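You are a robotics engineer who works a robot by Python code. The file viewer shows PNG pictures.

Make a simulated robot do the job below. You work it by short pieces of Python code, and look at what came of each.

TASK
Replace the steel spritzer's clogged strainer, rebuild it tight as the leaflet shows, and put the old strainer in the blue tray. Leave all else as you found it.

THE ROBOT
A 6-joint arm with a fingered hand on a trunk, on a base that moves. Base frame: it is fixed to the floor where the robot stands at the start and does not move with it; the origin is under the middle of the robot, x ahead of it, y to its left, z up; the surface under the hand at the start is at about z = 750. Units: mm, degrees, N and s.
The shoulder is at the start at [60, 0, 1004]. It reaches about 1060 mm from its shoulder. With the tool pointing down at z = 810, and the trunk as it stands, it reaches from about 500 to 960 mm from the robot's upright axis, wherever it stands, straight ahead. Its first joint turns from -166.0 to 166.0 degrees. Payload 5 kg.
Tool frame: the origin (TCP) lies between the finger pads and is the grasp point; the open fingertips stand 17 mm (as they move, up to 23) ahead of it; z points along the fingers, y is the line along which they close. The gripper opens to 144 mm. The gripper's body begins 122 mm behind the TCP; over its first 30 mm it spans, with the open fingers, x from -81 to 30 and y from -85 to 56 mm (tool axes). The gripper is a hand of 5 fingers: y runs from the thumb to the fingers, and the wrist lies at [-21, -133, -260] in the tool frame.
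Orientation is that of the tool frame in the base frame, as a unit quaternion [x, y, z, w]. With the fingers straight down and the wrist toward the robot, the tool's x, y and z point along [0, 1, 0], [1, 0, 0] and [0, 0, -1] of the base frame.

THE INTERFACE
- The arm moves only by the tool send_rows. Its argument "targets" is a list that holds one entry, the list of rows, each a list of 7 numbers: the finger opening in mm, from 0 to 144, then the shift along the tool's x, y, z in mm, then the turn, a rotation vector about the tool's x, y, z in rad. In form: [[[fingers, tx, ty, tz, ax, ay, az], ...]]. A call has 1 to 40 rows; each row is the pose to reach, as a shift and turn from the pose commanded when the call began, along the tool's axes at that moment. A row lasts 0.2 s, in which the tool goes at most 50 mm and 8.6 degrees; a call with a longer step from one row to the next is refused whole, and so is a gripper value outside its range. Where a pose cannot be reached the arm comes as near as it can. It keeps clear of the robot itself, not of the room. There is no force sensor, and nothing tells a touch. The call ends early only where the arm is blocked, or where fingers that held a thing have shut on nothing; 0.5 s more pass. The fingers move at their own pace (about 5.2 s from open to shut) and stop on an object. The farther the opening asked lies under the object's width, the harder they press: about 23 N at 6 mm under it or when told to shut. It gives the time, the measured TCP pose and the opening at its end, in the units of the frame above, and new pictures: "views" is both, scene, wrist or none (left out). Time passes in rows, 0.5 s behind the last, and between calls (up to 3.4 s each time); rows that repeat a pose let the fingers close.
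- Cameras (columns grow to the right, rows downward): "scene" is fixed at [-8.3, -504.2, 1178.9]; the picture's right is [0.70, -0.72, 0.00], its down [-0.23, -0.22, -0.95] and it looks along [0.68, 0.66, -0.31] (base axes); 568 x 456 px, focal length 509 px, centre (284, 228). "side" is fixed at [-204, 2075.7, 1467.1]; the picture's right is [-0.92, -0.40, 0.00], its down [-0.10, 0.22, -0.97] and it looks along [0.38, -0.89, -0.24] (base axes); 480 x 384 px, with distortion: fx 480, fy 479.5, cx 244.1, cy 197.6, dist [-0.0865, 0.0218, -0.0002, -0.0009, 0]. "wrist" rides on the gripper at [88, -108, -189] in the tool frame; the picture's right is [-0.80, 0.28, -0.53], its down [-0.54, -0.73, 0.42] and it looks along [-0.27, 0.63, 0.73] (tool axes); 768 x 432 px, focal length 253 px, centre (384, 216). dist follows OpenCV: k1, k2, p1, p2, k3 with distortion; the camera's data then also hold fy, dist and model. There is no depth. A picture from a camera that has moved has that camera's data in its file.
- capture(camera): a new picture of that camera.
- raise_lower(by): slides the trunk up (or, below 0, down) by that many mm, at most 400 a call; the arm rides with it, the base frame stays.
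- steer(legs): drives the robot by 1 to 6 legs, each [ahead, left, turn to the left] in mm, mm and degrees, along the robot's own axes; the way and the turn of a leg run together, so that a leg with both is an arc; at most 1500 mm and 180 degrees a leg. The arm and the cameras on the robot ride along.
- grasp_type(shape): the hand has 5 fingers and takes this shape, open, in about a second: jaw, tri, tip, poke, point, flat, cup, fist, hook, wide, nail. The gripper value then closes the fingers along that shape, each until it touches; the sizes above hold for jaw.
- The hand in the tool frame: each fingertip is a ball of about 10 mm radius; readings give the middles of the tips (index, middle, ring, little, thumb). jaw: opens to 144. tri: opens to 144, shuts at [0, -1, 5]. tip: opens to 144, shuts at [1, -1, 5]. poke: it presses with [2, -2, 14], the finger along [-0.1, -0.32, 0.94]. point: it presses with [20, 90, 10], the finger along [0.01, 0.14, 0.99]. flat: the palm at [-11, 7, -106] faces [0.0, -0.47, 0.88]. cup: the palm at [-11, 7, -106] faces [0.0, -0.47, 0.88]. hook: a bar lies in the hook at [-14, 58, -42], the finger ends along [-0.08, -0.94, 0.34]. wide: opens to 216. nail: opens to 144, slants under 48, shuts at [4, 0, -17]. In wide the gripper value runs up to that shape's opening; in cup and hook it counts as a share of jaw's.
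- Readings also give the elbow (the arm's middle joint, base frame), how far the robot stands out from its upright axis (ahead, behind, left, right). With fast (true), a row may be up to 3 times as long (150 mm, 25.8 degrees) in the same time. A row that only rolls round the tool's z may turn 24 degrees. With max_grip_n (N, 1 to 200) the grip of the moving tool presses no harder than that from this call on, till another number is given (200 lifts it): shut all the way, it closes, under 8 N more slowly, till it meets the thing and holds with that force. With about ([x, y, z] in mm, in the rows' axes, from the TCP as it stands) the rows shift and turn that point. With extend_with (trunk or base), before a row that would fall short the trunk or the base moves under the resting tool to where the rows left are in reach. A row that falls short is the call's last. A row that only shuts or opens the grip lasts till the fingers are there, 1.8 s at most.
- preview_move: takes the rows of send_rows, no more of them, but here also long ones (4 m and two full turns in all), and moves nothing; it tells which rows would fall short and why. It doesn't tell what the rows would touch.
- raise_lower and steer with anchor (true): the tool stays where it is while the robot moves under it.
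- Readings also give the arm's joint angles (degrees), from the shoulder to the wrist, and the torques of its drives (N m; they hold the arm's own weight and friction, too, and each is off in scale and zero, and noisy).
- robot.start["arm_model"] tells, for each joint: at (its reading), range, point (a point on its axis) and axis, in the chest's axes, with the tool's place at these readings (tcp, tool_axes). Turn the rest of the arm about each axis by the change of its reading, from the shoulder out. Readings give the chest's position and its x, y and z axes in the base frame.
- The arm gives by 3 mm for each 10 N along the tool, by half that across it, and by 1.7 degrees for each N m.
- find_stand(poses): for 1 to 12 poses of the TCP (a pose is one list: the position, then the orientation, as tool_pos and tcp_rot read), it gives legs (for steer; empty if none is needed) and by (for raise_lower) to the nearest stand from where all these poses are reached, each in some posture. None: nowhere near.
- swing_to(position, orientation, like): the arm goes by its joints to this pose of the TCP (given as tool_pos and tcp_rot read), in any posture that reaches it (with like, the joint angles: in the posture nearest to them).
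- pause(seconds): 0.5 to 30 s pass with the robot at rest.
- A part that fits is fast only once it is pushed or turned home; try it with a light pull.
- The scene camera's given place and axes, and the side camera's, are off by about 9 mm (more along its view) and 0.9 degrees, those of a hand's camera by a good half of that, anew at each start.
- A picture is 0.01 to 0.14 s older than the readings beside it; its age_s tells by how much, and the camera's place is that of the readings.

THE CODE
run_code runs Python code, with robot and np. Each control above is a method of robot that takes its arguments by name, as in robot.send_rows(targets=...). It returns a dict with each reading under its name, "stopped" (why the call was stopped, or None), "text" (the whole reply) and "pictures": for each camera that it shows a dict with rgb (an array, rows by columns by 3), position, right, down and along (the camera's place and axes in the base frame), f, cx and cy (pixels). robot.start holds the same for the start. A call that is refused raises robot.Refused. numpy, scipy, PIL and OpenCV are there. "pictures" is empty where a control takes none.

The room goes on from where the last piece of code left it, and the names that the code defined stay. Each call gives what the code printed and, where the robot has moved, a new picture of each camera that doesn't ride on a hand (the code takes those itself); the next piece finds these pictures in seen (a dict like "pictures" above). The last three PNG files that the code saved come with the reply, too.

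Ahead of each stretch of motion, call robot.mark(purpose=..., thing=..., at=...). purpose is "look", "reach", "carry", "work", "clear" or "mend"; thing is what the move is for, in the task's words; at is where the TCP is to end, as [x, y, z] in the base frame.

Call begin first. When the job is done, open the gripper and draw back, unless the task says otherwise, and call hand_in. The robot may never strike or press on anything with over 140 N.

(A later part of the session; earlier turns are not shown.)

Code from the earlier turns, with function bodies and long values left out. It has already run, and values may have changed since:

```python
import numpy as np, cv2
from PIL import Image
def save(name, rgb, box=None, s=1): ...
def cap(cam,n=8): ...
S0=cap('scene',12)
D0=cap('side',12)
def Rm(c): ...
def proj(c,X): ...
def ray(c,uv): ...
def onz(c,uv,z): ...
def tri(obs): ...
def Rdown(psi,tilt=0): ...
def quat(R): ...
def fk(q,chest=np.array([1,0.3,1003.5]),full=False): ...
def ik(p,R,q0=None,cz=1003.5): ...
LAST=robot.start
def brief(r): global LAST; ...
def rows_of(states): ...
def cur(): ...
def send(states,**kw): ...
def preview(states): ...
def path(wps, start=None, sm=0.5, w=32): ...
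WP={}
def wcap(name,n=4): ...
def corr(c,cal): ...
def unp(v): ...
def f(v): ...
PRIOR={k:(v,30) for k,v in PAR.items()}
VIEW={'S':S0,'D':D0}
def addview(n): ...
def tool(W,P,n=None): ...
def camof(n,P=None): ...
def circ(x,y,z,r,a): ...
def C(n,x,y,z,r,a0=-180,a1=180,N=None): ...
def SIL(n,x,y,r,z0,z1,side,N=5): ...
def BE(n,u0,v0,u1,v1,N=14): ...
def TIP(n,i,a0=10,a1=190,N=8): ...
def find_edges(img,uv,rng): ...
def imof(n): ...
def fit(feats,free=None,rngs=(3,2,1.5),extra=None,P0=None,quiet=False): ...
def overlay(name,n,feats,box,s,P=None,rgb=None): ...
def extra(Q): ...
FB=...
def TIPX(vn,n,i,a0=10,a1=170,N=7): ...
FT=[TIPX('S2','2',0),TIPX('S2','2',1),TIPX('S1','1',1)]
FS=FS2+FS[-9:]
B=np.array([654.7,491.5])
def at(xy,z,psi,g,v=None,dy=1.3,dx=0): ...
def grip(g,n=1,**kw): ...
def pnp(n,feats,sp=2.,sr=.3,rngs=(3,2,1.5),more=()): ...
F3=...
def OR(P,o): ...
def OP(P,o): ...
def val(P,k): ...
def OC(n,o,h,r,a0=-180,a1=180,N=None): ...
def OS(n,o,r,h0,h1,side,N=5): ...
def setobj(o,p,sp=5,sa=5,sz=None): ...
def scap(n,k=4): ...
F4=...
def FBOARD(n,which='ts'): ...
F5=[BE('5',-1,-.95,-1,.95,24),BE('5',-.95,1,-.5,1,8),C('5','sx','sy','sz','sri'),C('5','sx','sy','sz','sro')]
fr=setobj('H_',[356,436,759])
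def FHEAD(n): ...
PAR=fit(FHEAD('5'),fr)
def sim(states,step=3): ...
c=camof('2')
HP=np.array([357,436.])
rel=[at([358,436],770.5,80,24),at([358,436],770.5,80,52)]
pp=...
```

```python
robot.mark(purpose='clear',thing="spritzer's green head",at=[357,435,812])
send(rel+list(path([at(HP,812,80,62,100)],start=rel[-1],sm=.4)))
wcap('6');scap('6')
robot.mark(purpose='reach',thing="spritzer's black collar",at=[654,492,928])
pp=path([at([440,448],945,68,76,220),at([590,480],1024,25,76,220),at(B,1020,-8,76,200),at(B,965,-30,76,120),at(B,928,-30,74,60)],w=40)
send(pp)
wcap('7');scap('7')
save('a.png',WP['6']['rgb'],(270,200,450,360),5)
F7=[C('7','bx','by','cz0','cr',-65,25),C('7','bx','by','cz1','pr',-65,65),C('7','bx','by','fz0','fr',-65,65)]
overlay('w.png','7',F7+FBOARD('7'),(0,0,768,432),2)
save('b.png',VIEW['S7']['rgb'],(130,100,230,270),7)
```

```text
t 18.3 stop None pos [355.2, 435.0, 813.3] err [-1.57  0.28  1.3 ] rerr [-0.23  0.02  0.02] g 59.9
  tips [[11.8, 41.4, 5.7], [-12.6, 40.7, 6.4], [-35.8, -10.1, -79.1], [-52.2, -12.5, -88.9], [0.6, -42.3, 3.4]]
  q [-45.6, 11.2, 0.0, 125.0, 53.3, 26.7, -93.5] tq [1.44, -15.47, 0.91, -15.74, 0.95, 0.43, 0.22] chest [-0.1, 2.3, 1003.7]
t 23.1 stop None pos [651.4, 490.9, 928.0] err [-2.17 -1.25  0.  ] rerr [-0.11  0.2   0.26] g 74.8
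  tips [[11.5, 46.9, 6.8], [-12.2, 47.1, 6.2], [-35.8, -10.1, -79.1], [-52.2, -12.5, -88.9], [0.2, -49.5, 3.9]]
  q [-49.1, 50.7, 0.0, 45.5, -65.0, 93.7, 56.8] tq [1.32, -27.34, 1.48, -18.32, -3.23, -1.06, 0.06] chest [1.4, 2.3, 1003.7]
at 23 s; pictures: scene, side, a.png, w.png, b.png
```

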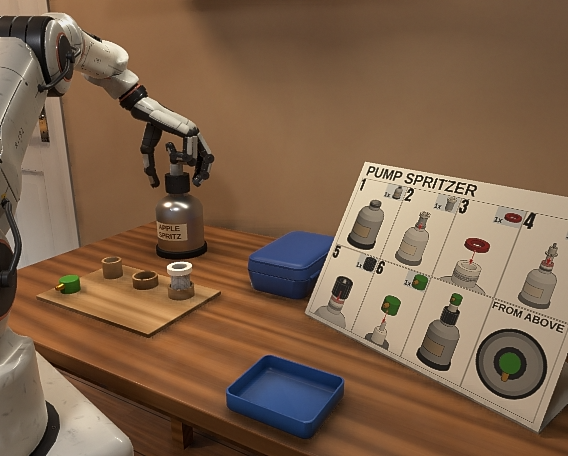

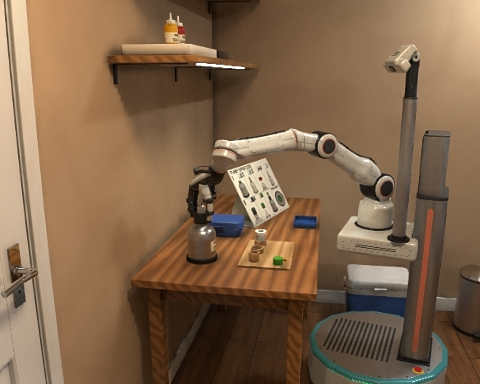

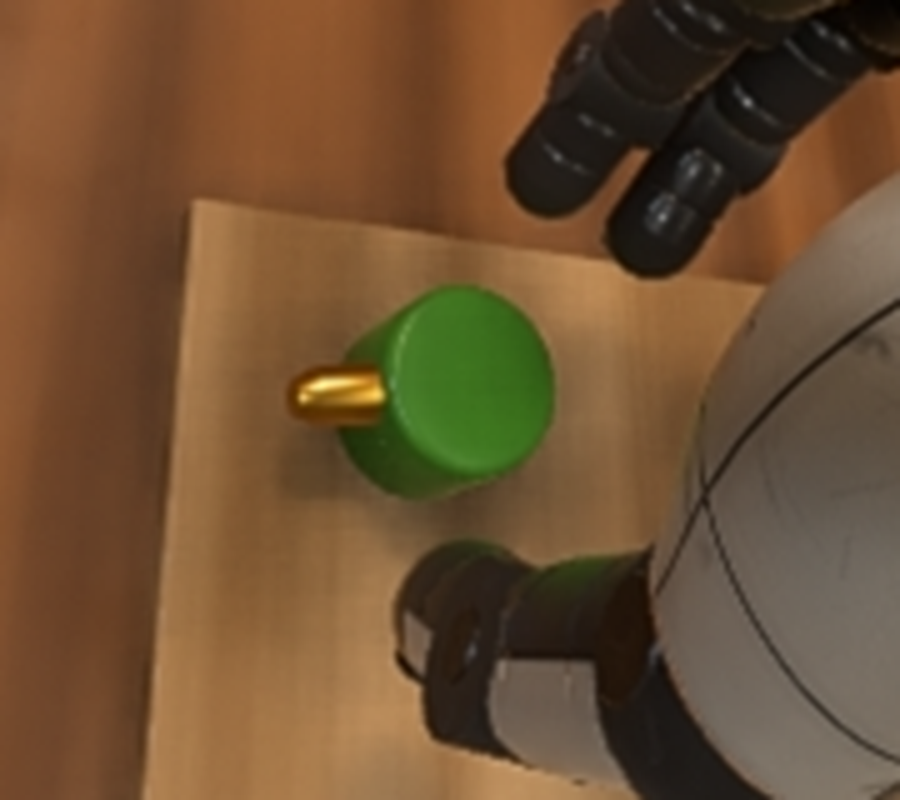

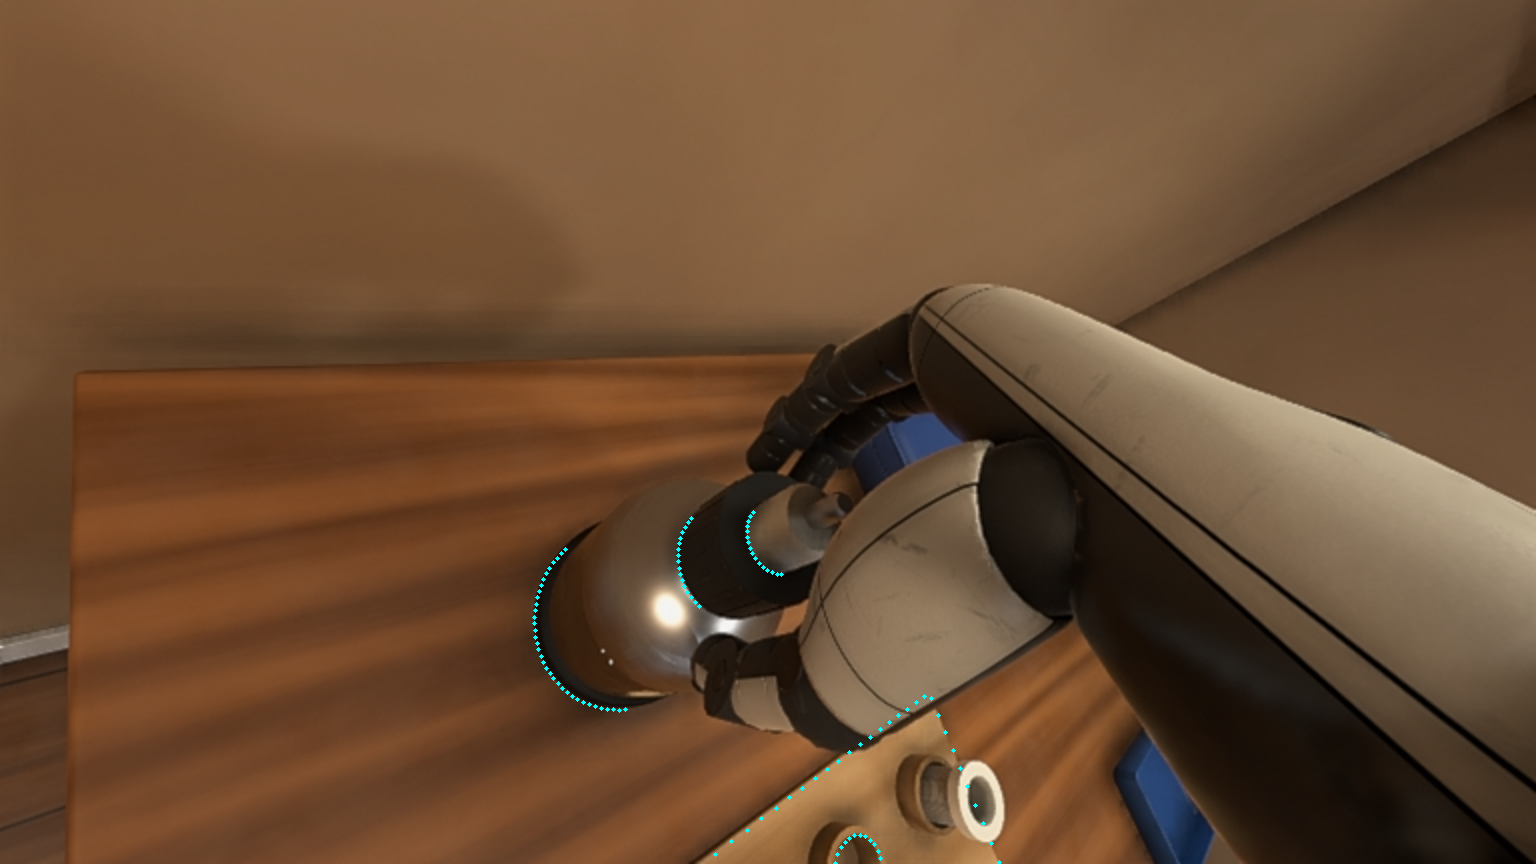

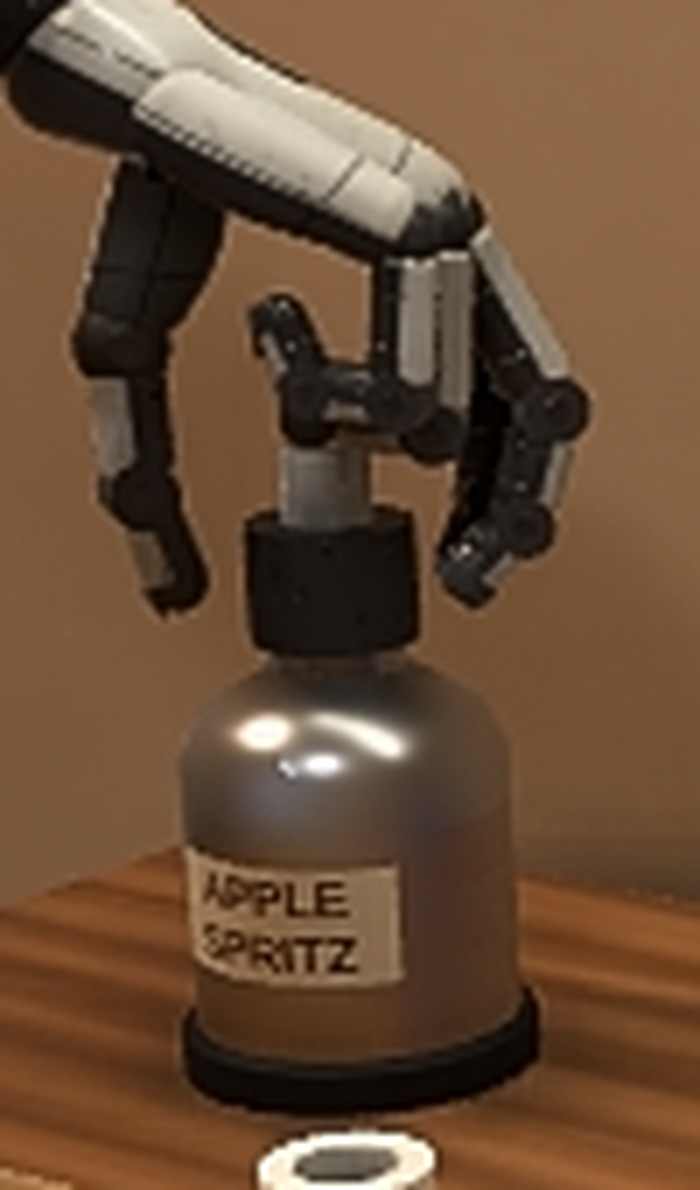

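```python
F7=[C('7','bx','by','cz0','cr',-65,65),C('7','bx','by','cz1','pr',-65,65),C('7','bx','by','fz0','fr',-65,65),BE('7',1,-.3,1,.95,20),BE('7',.95,-1,.7,-1,5),C('7','nx','ny','nz','nri'),C('7','nx','ny','nz','nro',70,290),C('7','sx','sy','sz','sri'),TIP('7',0,110,200,5)]
pnp('7',F7)
F6=[BE('6',-1,-.95,-1,.95,24),BE('6',-.95,1,-.4,1,8),C('6','sx','sy','sz','sri'),C('6','sx','sy','sz','sro'),TIP('6',0),TIP('6',1)]
pnp('6',F6)
for n in '34567': VIEW[n]=WP[n]
for n in '01234567':
    for i in range(6):PRIOR[f'v{n}_{i}']=(0,1.2 if i<3 else .15)
GF=[k for k in PAR if not k.startswith('H_')]
FALL=FB+FS+FT+F3+F4+F5+F6+F7
PAR=fit(FALL,GF,extra=extra,rngs=(1.5,1.25))
for n in '01234567':print(n,tool(WP[n],PAR,n)[0]-WP[n]['cp'],WP[n]['tp']-WP[n]['cp'],np.array([PAR[f'v{n}_{i}'] for i in (3,4,5)]))
```

```text
n 147 med 0.14 
 view 7 [-1.02 -0.52 -0.56 -0.03  0.18  0.16] tool [652.55 491.63 927.44]
n 79 med 0.41 
 view 6 [-3.4  -1.29  3.32 -0.02 -0.1  -0.03] tool [353.38 433.43 815.32]
n 1467 med 0.11 bx=654.70(0.35), by=491.14(0.33), hr=18.63(0.12), hz1=994.61(0.50), hz0=969.84(0.56), cr=28.47(0.09), cz1=940.66(0.52), cz0=900.57(0.51), pr=15.80(0.15), fr=61.84(0.13), fz0=749.17(0.57), fz1=770.00(30.00), tx=448.26(0.35), ty=447.74(0.36), tz=794.93(0.68), tro=19.86(0.09), tri=15.52(0.05), sx=470.84(0.35), sy=355.28(0.34), sz=778.80(0.52), sro=25.60(0.05), sri=21.31(0.03), nx=493.38(0.38), ny=262.75(0.35), nz=818.14(0.51), nro=23.79(0.05), nri=14.38(0.07), Bx=426.98(0.36), By=344.48(0.36), Bz=756.83(0.54), Ba=13.71(0.07), Bw=99.71(0.10), Bl=149.76(0.15), tipr=9.79(0.14), ox=-0.23(0.49), oy=-0.51(0.49), oz=-0.21(0.49), Sc0=-1.00(1.74), Sc1=-0.99(1.46), Sc2=-18.49(1.49), Sc3=-0.60(0.08), Sc4=-0.02(0.09), Sc5=-0.03(0.05), Dc0=1.36(4.08), Dc1=2.77(3.54), Dc2=3.70(3.21), Dc3=0.48(0.10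), Dc4=-0.08(0.12), Dc5=0.28(0.11), Wc0=2.42(0.29), Wc1=-3.32(0.37), Wc2=6.38(0.47), Wc3=0.39(0.07), Wc4=0.20(0.06), Wc5=-0.03(0.06), hz2=996.20(0.60)
0 [ 0.06 -0.32 -0.98] [ 0.37  1.04 -1.02] [-0.04 -0.04 -0.02]
1 [0.31 0.12 0.81] [ 0.27 -0.26  0.78] [ 0.01  0.03 -0.  ]
2 [-0.09 -0.33 -0.07] [-0.33  0.34  1.58] [-0.18  0.13  0.08]
3 [ 1.57 -0.76 -2.24] [ 2.13 -1.32 -1.5 ] [-0.08  0.08  0.06]
4 [ 0.25 -0.7  -2.  ] [ 1.43 -0.52 -1.3 ] [-0.13  0.05  0.01]
5 [-0.67  0.08  1.22] [-1.37 -0.32  2.8 ] [0.13 0.11 0.03]
6 [-2.21 -1.03  2.09] [-1.57  0.28  1.3 ] [-0.13 -0.07 -0.12]
7 [-1.07 -1.14 -0.5 ] [-2.17 -1.25  0.  ] [0.   0.16 0.16]
at 23 s; pictures: none, as the robot has not moved
```

```python
B=np.array([654.7,491.2])
def atB(z,psi,g,v=None,dy=1.3,dx=0.6):
    e=np.array([np.interp(psi,[-30,80],[-1.1,.3]),np.interp(psi,[-30,80],[-1.1,-.7]),np.interp(psi,[-30,80],[-.5,-1.8])])
    return at(B-e[:2],z-e[2],psi,g,v,dy,dx)
robot.mark(purpose='work',thing="spritzer's black collar",at=[654,491,927])
pp=[atB(926.5,-30,68),atB(926.5,-30,40),atB(926.5,-30,40)]
pp+=list(path([atB(926.8,5,40,50)],start=pp[-1],w=35,sm=.4))
send(pp)
wcap('8');scap('8')
def side_by(name,ims,box,s):
    Image.fromarray(np.hstack([np.array(Image.fromarray(i).crop(box).resize((int((box[2]-box[0])*s),int((box[3]-box[1])*s)),Image.LANCZOS)) for i in ims])).save(name)
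def gam(i,g=.55): return (255*(i/255.)**g).astype(np.uint8)
side_by('a.png',[gam(WP['7']['rgb']),gam(WP['8']['rgb'])],(300,200,440,350),6)
side_by('b.png',[VIEW['S7']['rgb'],VIEW['S8']['rgb']],(130,120,230,270),7)
```

```text
t 26.1 stop None pos [653.2, 491.6, 926.4] err [-0.91  0.14 -1.31] rerr [-0.25  0.07 -0.06] g 48.5
  tips [[12.9, 33.3, 4.8], [-12.8, 35.1, 4.9], [-36.2, -6.4, -92.7], [-52.6, -6.5, -100.2], [-1.6, -33.2, 4.0]]
  q [-44.7, 37.0, 0.0, 68.8, -46.0, 56.7, 40.1] tq [3.35, -25.68, 0.36, -21.29, -3.18, -1.87, 0.08] chest [1.3, 2.5, 1003.7]
at 26 s; pictures: scene, side, a.png, b.png
```

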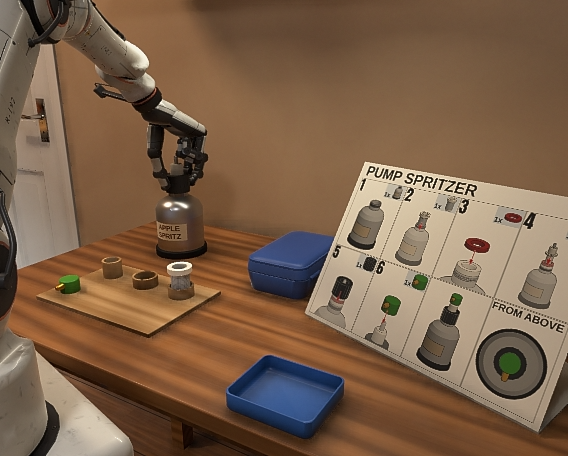

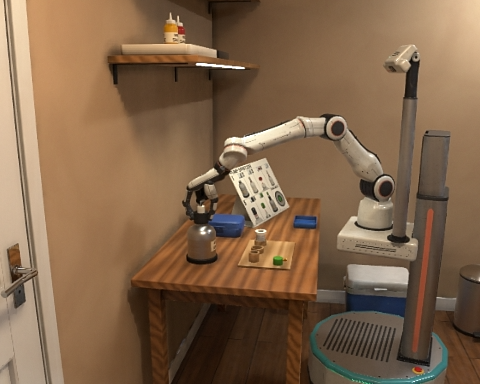

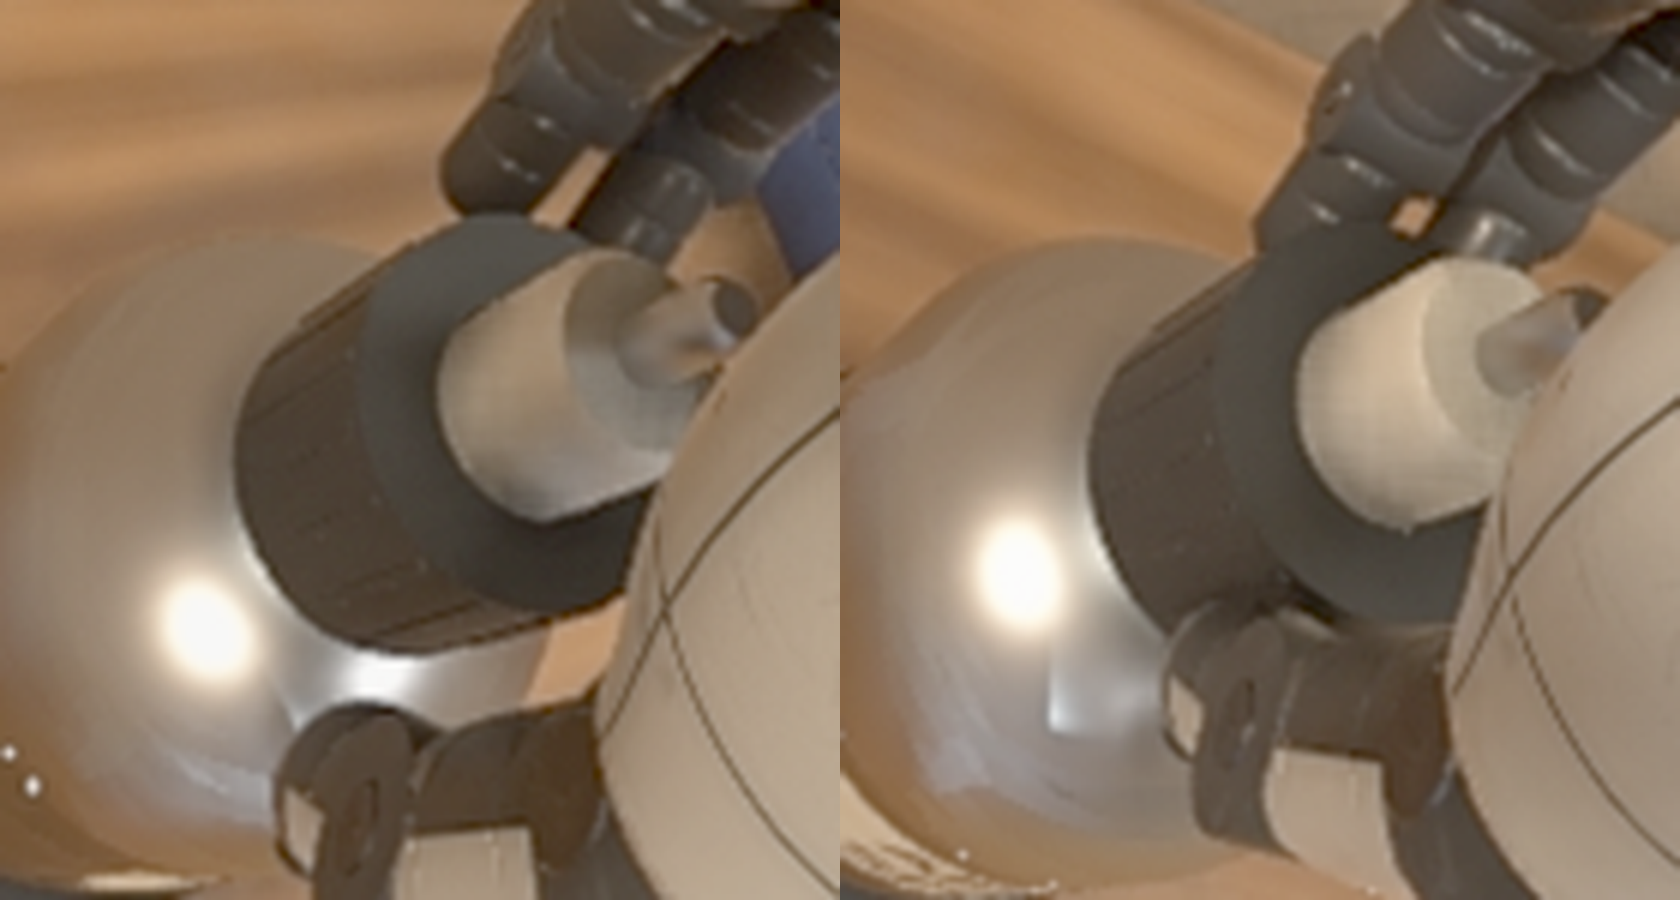

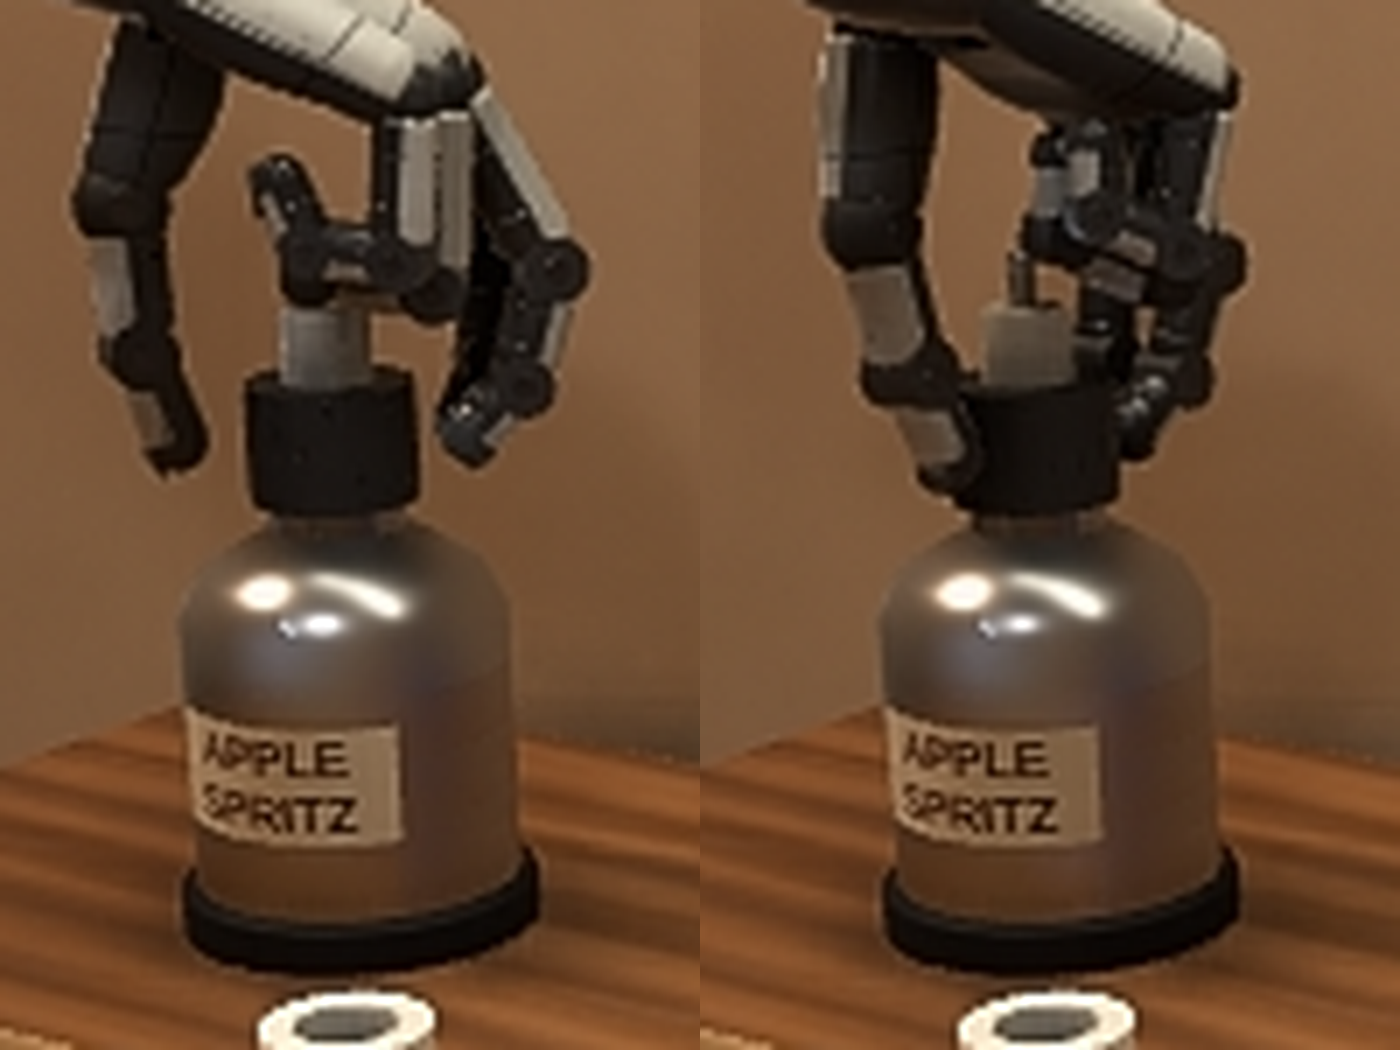

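```python
pp=path([atB(930,95,40,50)],w=40,sm=.4)
preview(pp)
send(pp)
wcap('9');scap('9')
side_by('a.png',[gam(WP['8']['rgb']),gam(WP['9']['rgb'])],(300,200,440,350),6)
side_by('b.png',[VIEW['S8']['rgb'],VIEW['S9']['rgb']],(130,120,230,270),7)
PAR['K_z']=900.5;PRIOR['K_z']=(900,30)
def collarz(n,z0=None):
    P=dict(PAR)
    if z0:P['K_z']=z0
    return fit([C('S'+n,'bx','by','K_z','cr',-45,45,12)],['K_z'],rngs=(2,1.5),P0=P,quiet=True)['K_z']
for n in '456789':print(n,collarz(n))
```

```text
every row is in reach
fingertips at the last pose, as now bent (base frame): [[639.0, 524.0, 927.0], [665.0, 527.0, 927.0], [691.0, 488.0, 1025.0], [708.0, 489.0, 1032.0], [659.0, 457.0, 928.0]]
t 29.2 stop None pos [656.5, 490.0, 927.8] err [ 1.39 -0.66 -4.  ] rerr [-0.23 -0.01 -0.3 ] g 48.5
  tips [[12.9, 33.3, 4.8], [-13.3, 33.9, 4.8], [-36.2, -6.4, -92.7], [-52.6, -6.5, -100.2], [0.2, -34.7, 4.6]]
  q [-29.8, 53.7, 0.0, 40.5, 10.2, 85.1, -96.7] tq [2.06, -31.53, 0.51, -22.61, 3.89, -0.26, -0.01] chest [1.9, 2.1, 1003.7]
4 900.1967486829865
5 900.198757451985
6 900.1807522199194
7 900.1914711408906
8 900.5027982420874
9 901.6607898738753
at 29 s; pictures: scene, side, a.png, b.png
```

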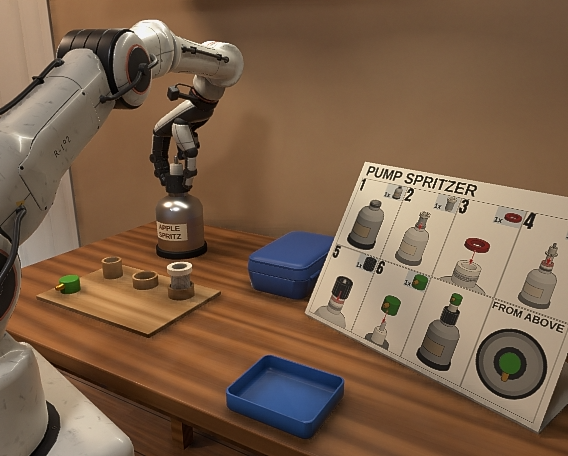

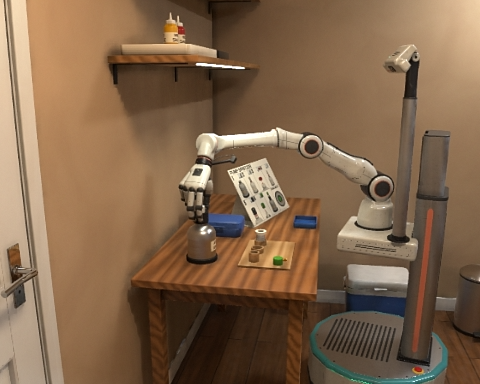

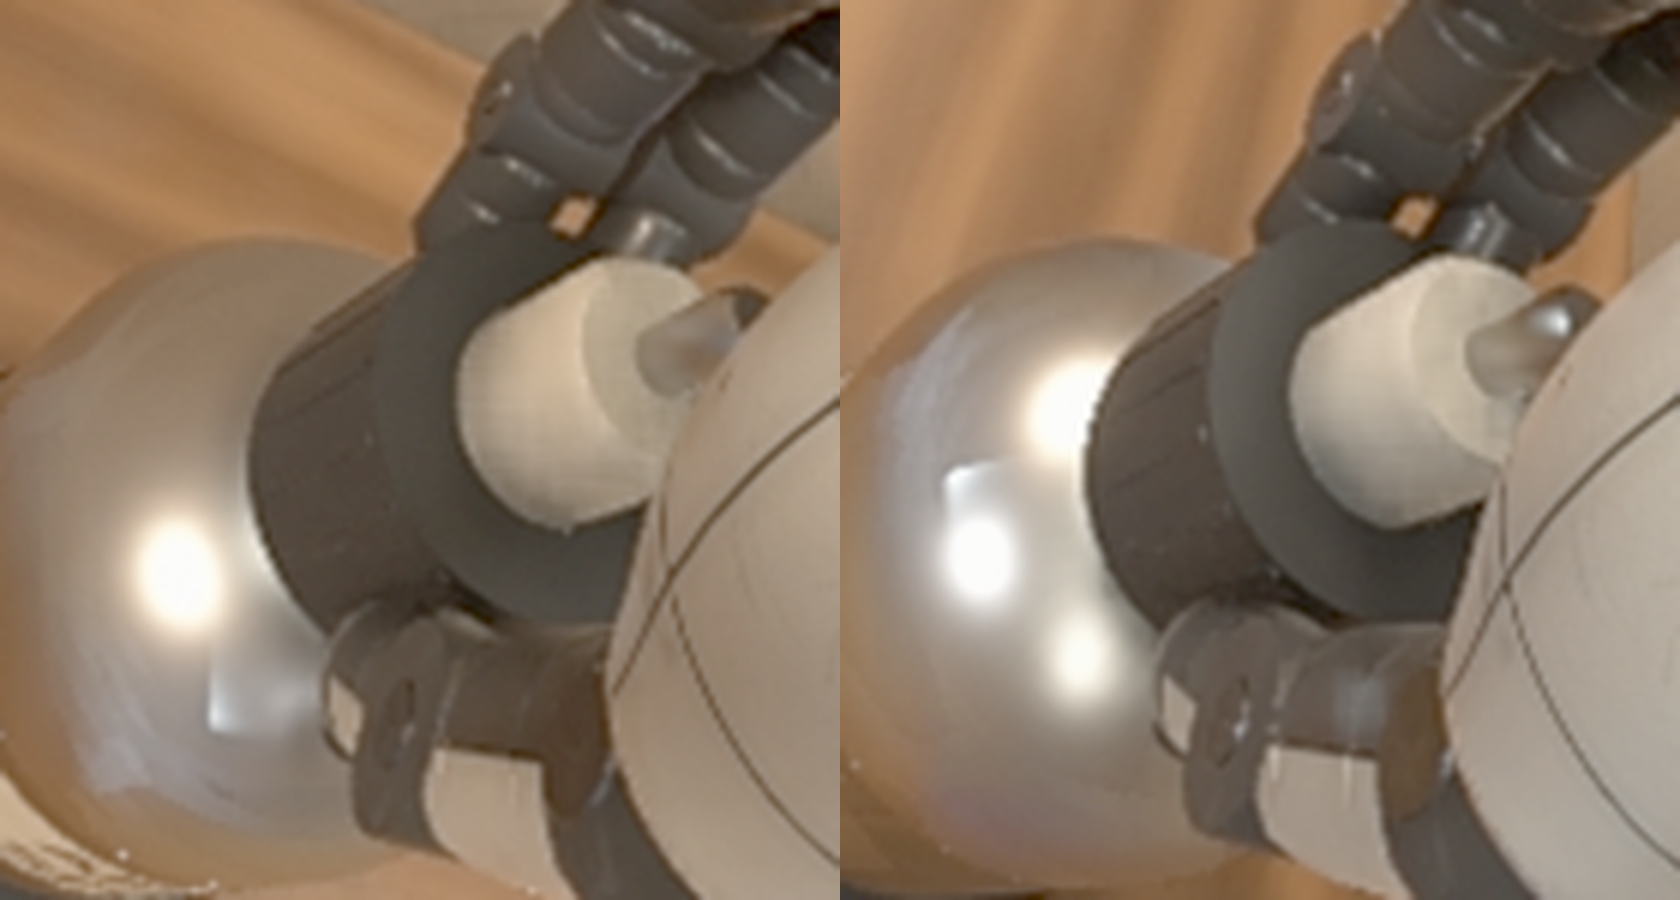

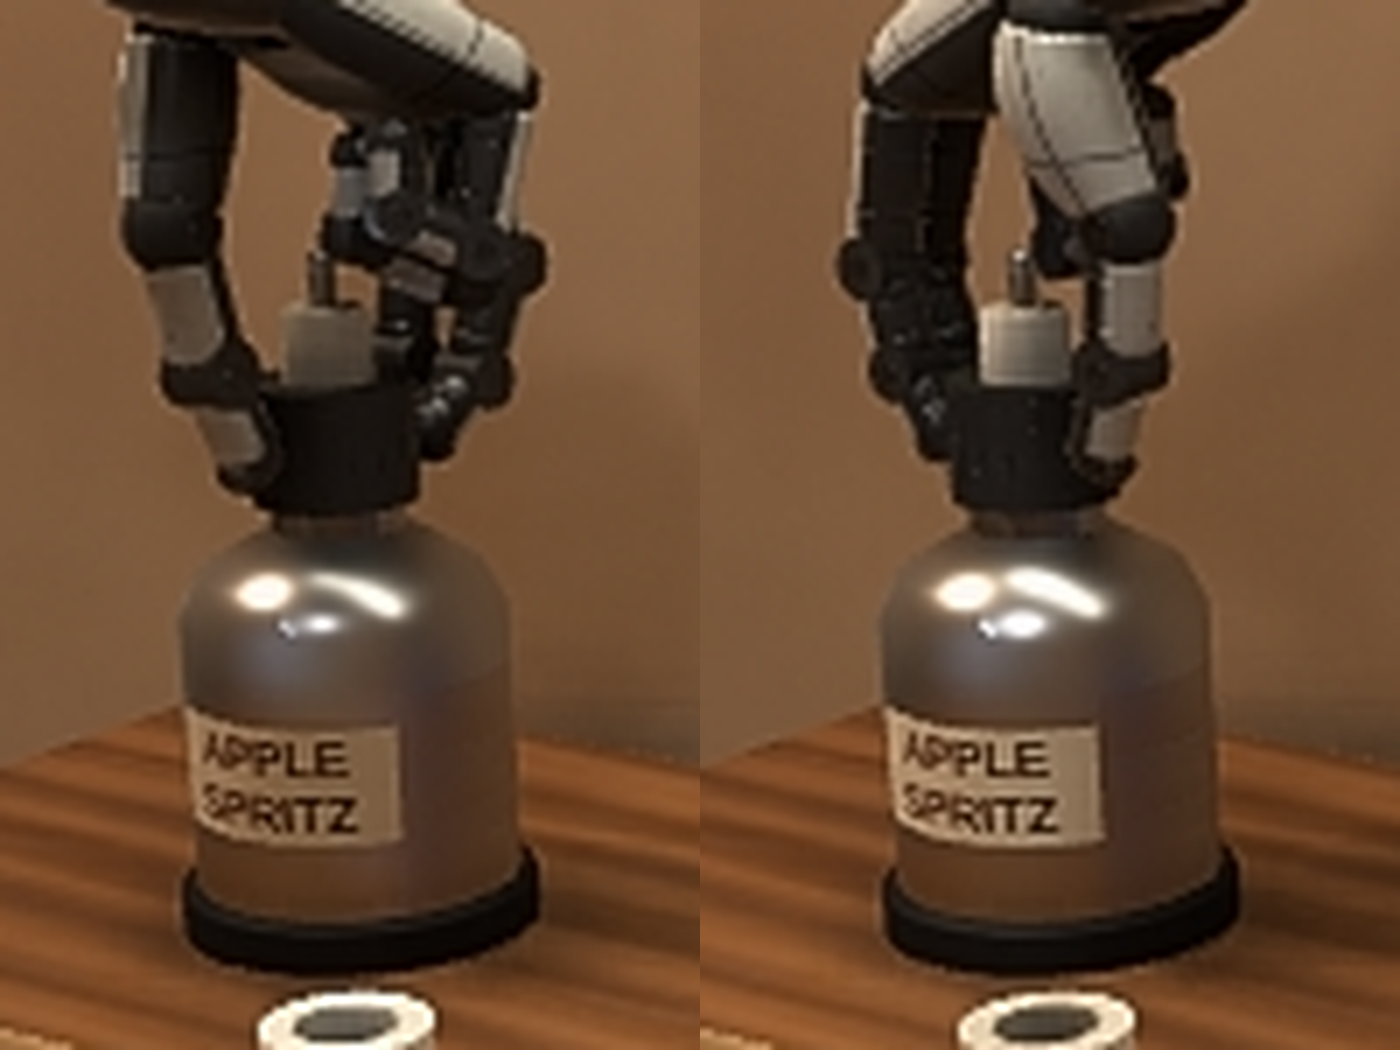

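```python
def rewind(z,p0,p1,go=68):
    s=atB(z,30,go,dy=0,dx=0);s[3]=p0
    a=cur();a[2]=atB(z,p0,0)[2];b=a.copy();b[4]=go
    out=[a,b,s]
    fr=np.cumsum([.5,1,1,1,1,1,.5]);fr=fr/fr[-1]
    for f_ in fr:
        t=list(s);t[3]=p0+(p1-p0)*f_;out.append(t)
    out+=[atB(z,p1,go),atB(z,p1,40),atB(z,p1,40)]
    return out
pp=rewind(928,95,-30)
pp+=list(path([atB(928.8,40,40,50),atB(931.5,95,40,50)],start=pp[-1],w=41,sm=.4))
print(len(pp))
robot.mark(purpose='work',thing="spritzer's black collar",at=[655,490,931])
send(pp)
wcap('10');scap('10')
side_by('a.png',[gam(WP['9']['rgb']),gam(WP['10']['rgb'])],(300,200,440,350),5)
side_by('b.png',[VIEW['S9']['rgb'],VIEW['S10']['rgb']],(130,120,230,270),6)
print(collarz('10',903))
```

```text
31
t 38.1 stop None pos [655.5, 491.3, 929.1] err [ 0.39  0.64 -4.2 ] rerr [ 0.24 -0.22 -0.07] g 49.7
  tips [[12.9, 33.3, 4.8], [-12.2, 34.0, 4.8], [-36.2, -6.4, -92.7], [-52.6, -6.5, -100.2], [0.5, -35.0, 3.7]]
  q [-29.8, 53.4, 0.0, 40.8, 10.6, 85.0, -97.0] tq [2.79, -31.41, 0.63, -22.52, 3.68, -0.12, 0.05] chest [1.8, 2.1, 1003.7]
902.4096092921937
at 38 s; pictures: scene, side, a.png, b.png
```

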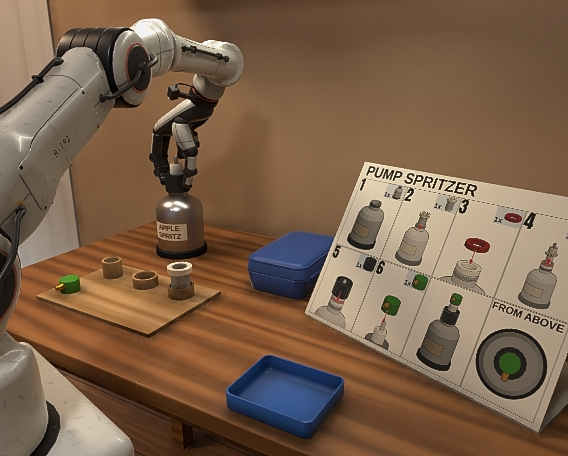

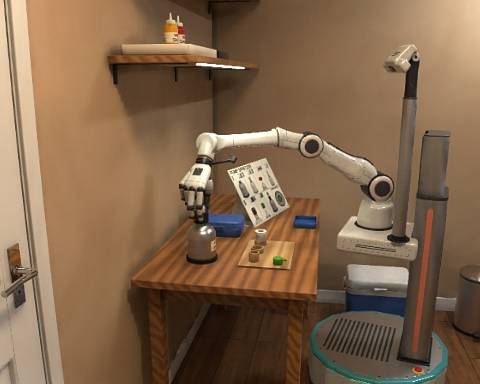

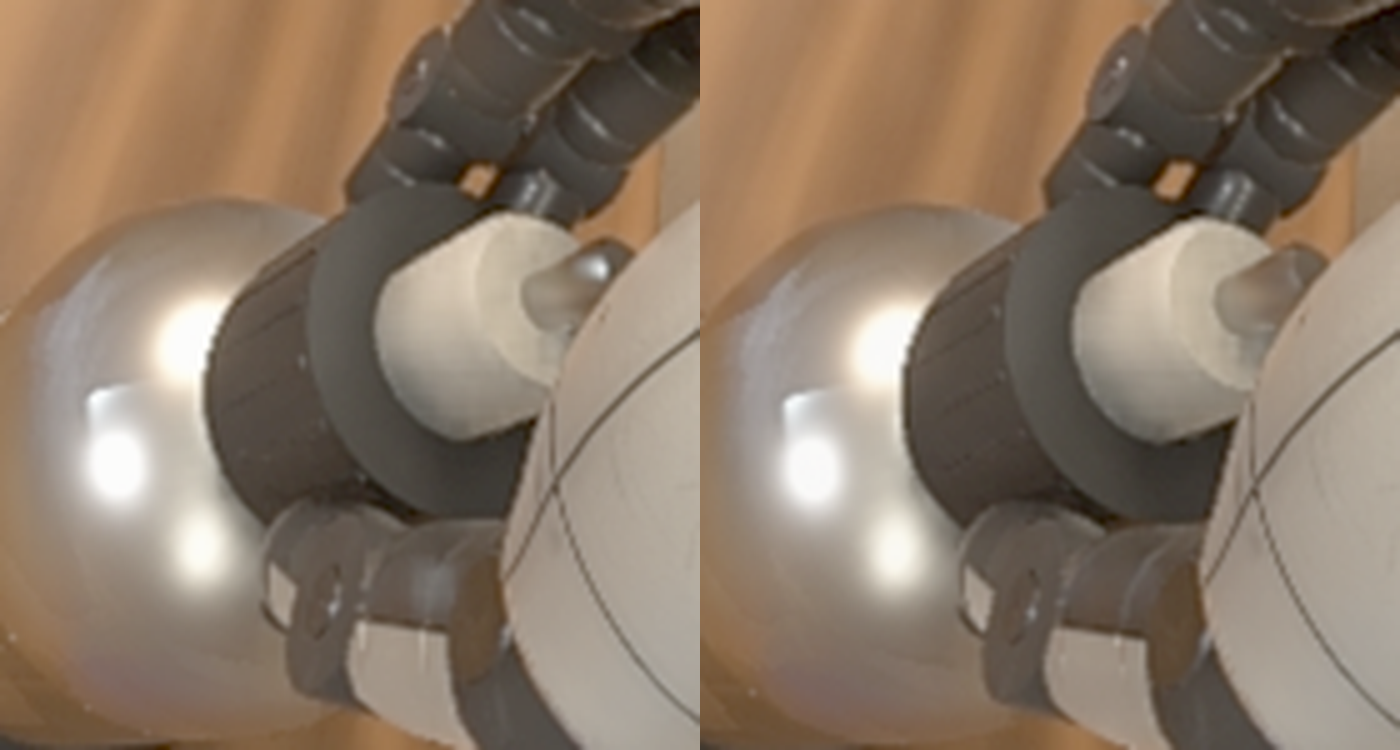

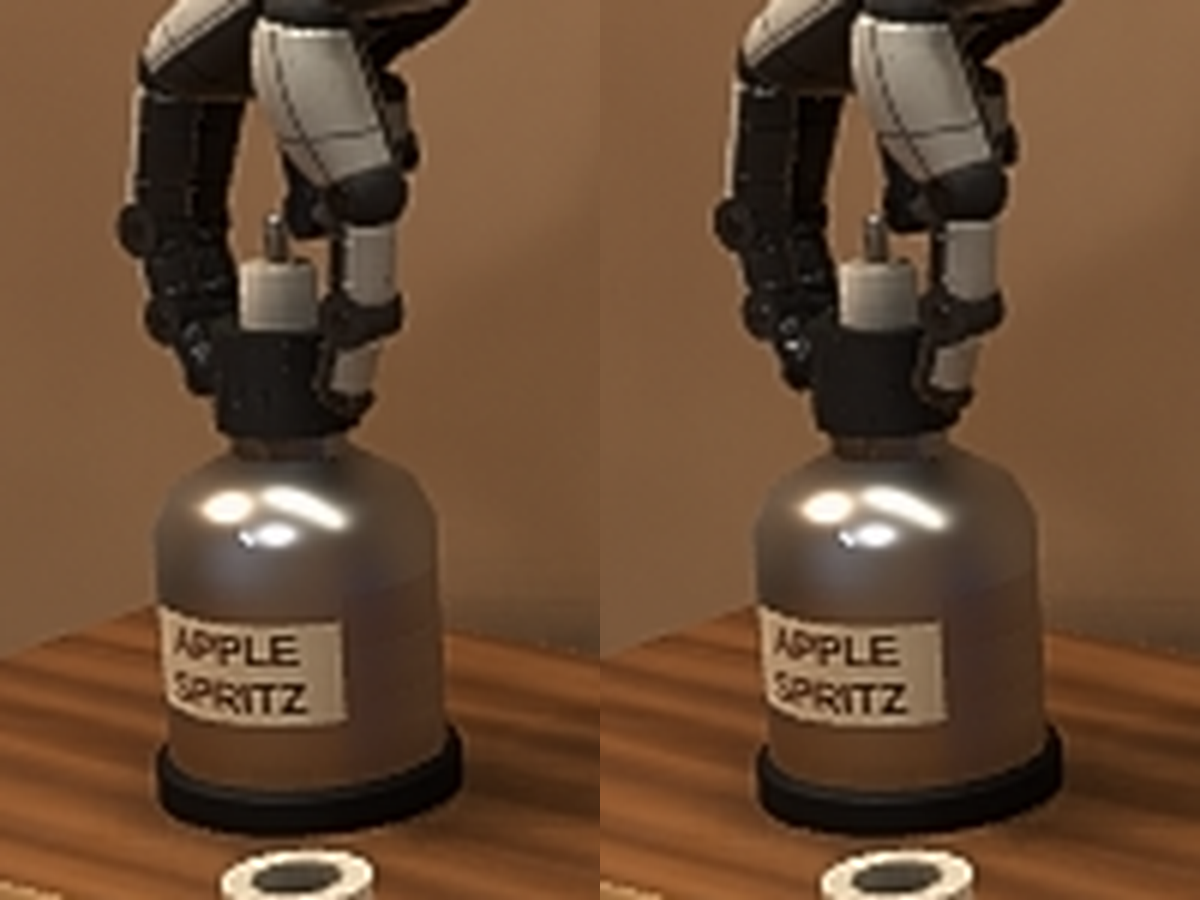

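```python
pp=rewind(929,95,-30)
pp+=list(path([atB(929.8,40,40,50),atB(932.8,95,40,50)],start=pp[-1],w=41,sm=.4))
robot.mark(purpose='work',thing="spritzer's black collar",at=[655,490,933])
send(pp)
wcap('11');scap('11')
side_by('a.png',[gam(WP['10']['rgb']),gam(WP['11']['rgb'])],(300,200,440,350),5)
side_by('b.png',[VIEW['S10']['rgb'],VIEW['S11']['rgb']],(130,120,230,270),6)
print(collarz('11',904))
```

```text
t 47.0 stop None pos [654.3, 490.9, 930.0] err [-0.81  0.24 -4.6 ] rerr [ 0.23 -0.1   0.04] g 48.8
  tips [[12.9, 33.3, 4.8], [-12.2, 34.0, 4.8], [-35.9, -6.7, -93.3], [-52.6, -6.5, -100.2], [0.5, -35.0, 3.7]]
  q [-29.7, 53.6, 0.0, 40.3, 10.4, 85.4, -97.3] tq [2.79, -32.8, 0.16, -23.57, 3.84, -0.31, -0.08] chest [1.4, 2.7, 1003.6]
903.9654786123109
at 47 s; pictures: scene, side, a.png, b.png
```

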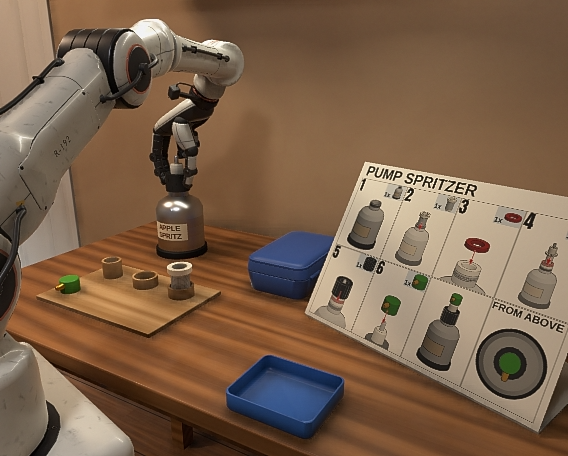

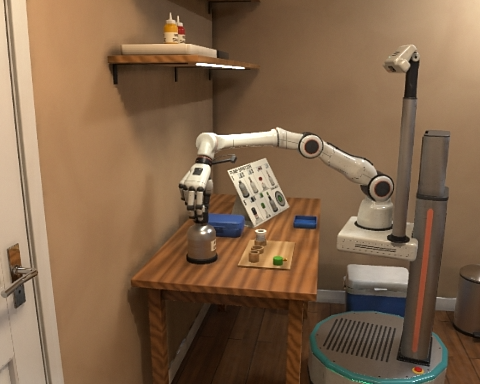

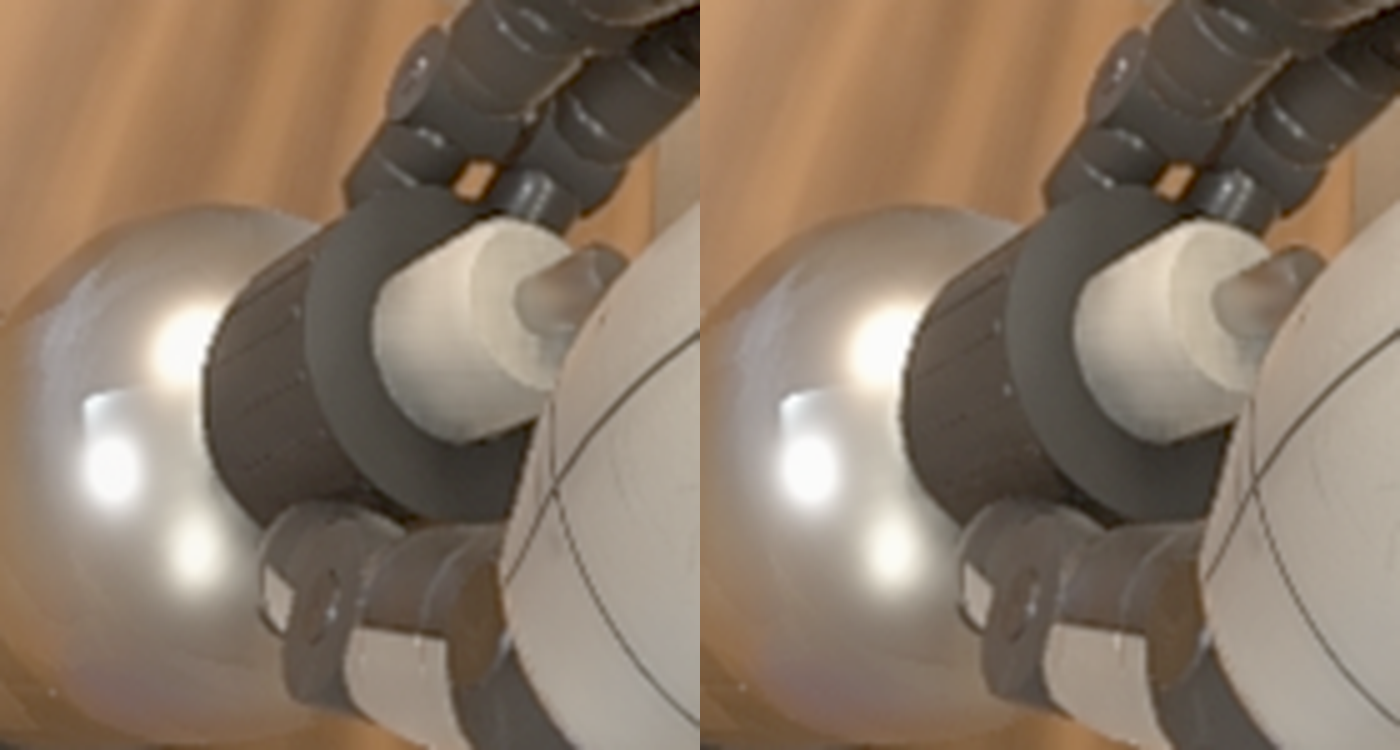

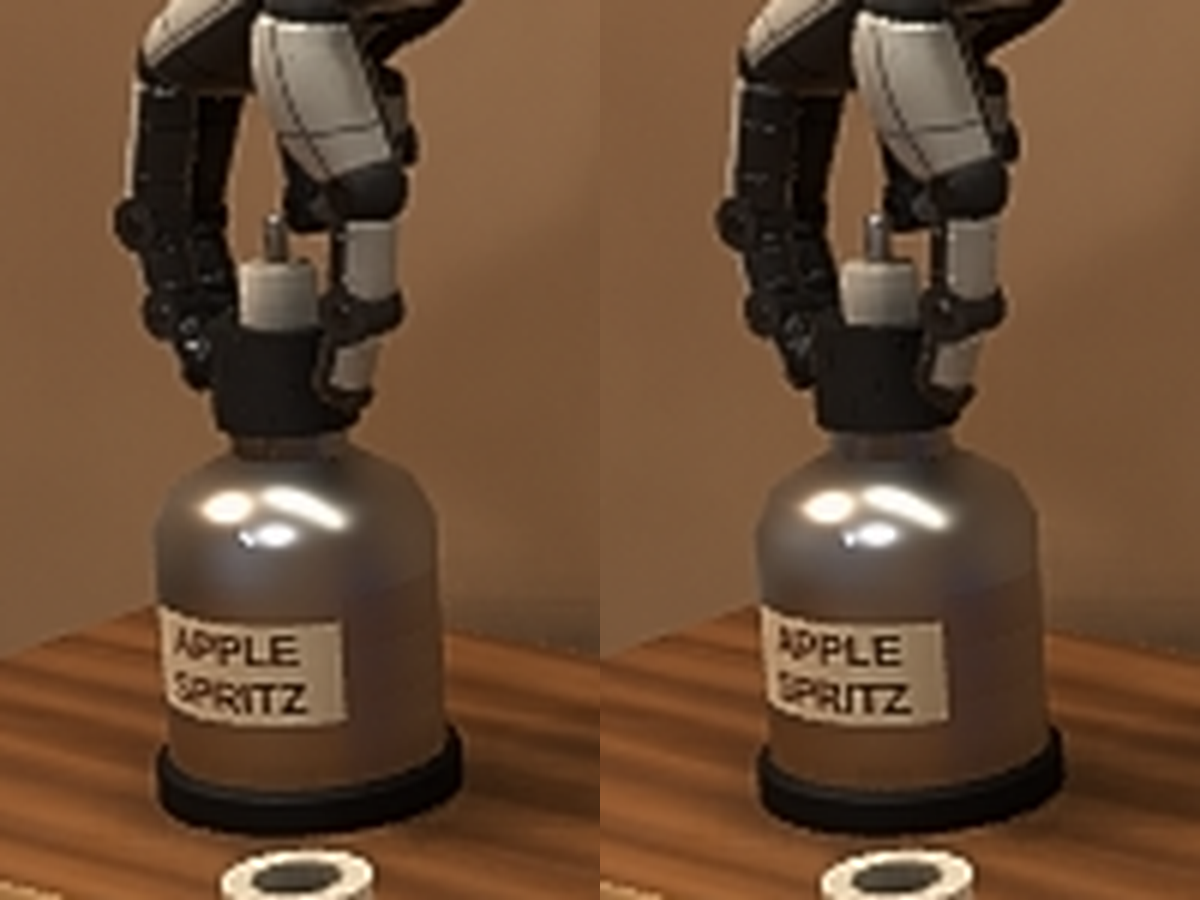

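```python
def shift(a,b,box):
    A=cv2.cvtColor(a,cv2.COLOR_RGB2GRAY).astype(np.float32);Bm=cv2.cvtColor(b,cv2.COLOR_RGB2GRAY).astype(np.float32)
    T=A[box[1]:box[3],box[0]:box[2]];M=np.array([[1,0,box[0]],[0,1,box[1]]],np.float32)
    _,M=cv2.findTransformECC(T,Bm,M,cv2.MOTION_TRANSLATION,(3,80,1e-6),None,3);return M[:,2]-box[:2]
def bottle(n):
    print(n,'label',shift(S0['rgb'],VIEW['S'+n]['rgb'],(160,220,192,243)),'foot',shift(S0['rgb'],VIEW['S'+n]['rgb'],(152,243,212,260)),'side foot',shift(D0['rgb'],VIEW['D'+n]['rgb'],(182,252,222,267)))
for n in ['7','8','9','10','11']:bottle(n)
pp=rewind(930.3,95,-30)
pp+=list(path([atB(931.4,70,40,50),atB(933.6,95,40,50)],start=pp[-1],w=41,sm=.4))
robot.mark(purpose='work',thing="spritzer's black collar",at=[655,490,934])
send(pp)
wcap('12');scap('12');bottle('12')
side_by('a.png',[gam(WP['11']['rgb']),gam(WP['12']['rgb'])],(300,200,440,350),5)
side_by('b.png',[VIEW['S11']['rgb'],VIEW['S12']['rgb']],(130,120,230,270),6)
print(collarz('12',905))
```

```text
7 label [ 0.14 -0.03] foot [-0.13 -0.04] side foot [0.13 0.15]
8 label [ 0.14 -0.02] foot [0.01 0.  ] side foot [0.13 0.05]
9 label [-0.12 -0.06] foot [ 0.23 -0.07] side foot [-0.17 -0.03]
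10 label [-0.09 -0.06] foot [ 0.25 -0.04] side foot [-0.16 -0.01]
11 label [ 0.31 -0.19] foot [ 0.47 -0.11] side foot [-0.13 -0.1 ]
t 56.2 stop None pos [656.2, 491.7, 931.4] err [ 1.09  1.04 -4.  ] rerr [ 0.23 -0.1   0.16] g 48.9
  tips [[12.1, 34.8, 5.9], [-12.2, 34.0, 4.8], [-35.9, -6.7, -93.3], [-53.1, -8.8, -100.3], [1.1, -36.3, 4.9]]
  q [-29.8, 54.1, 0.0, 39.1, 9.9, 86.2, -97.1] tq [0.96, -31.36, 0.53, -21.25, 3.61, -0.46, -0.1] chest [1.0, 2.3, 1003.7]
12 label [ 0.48 -0.19] foot [ 0.57 -0.15] side foot [-0.2  -0.15]
904.9152177884633
at 56 s; pictures: scene, side, a.png, b.png
```

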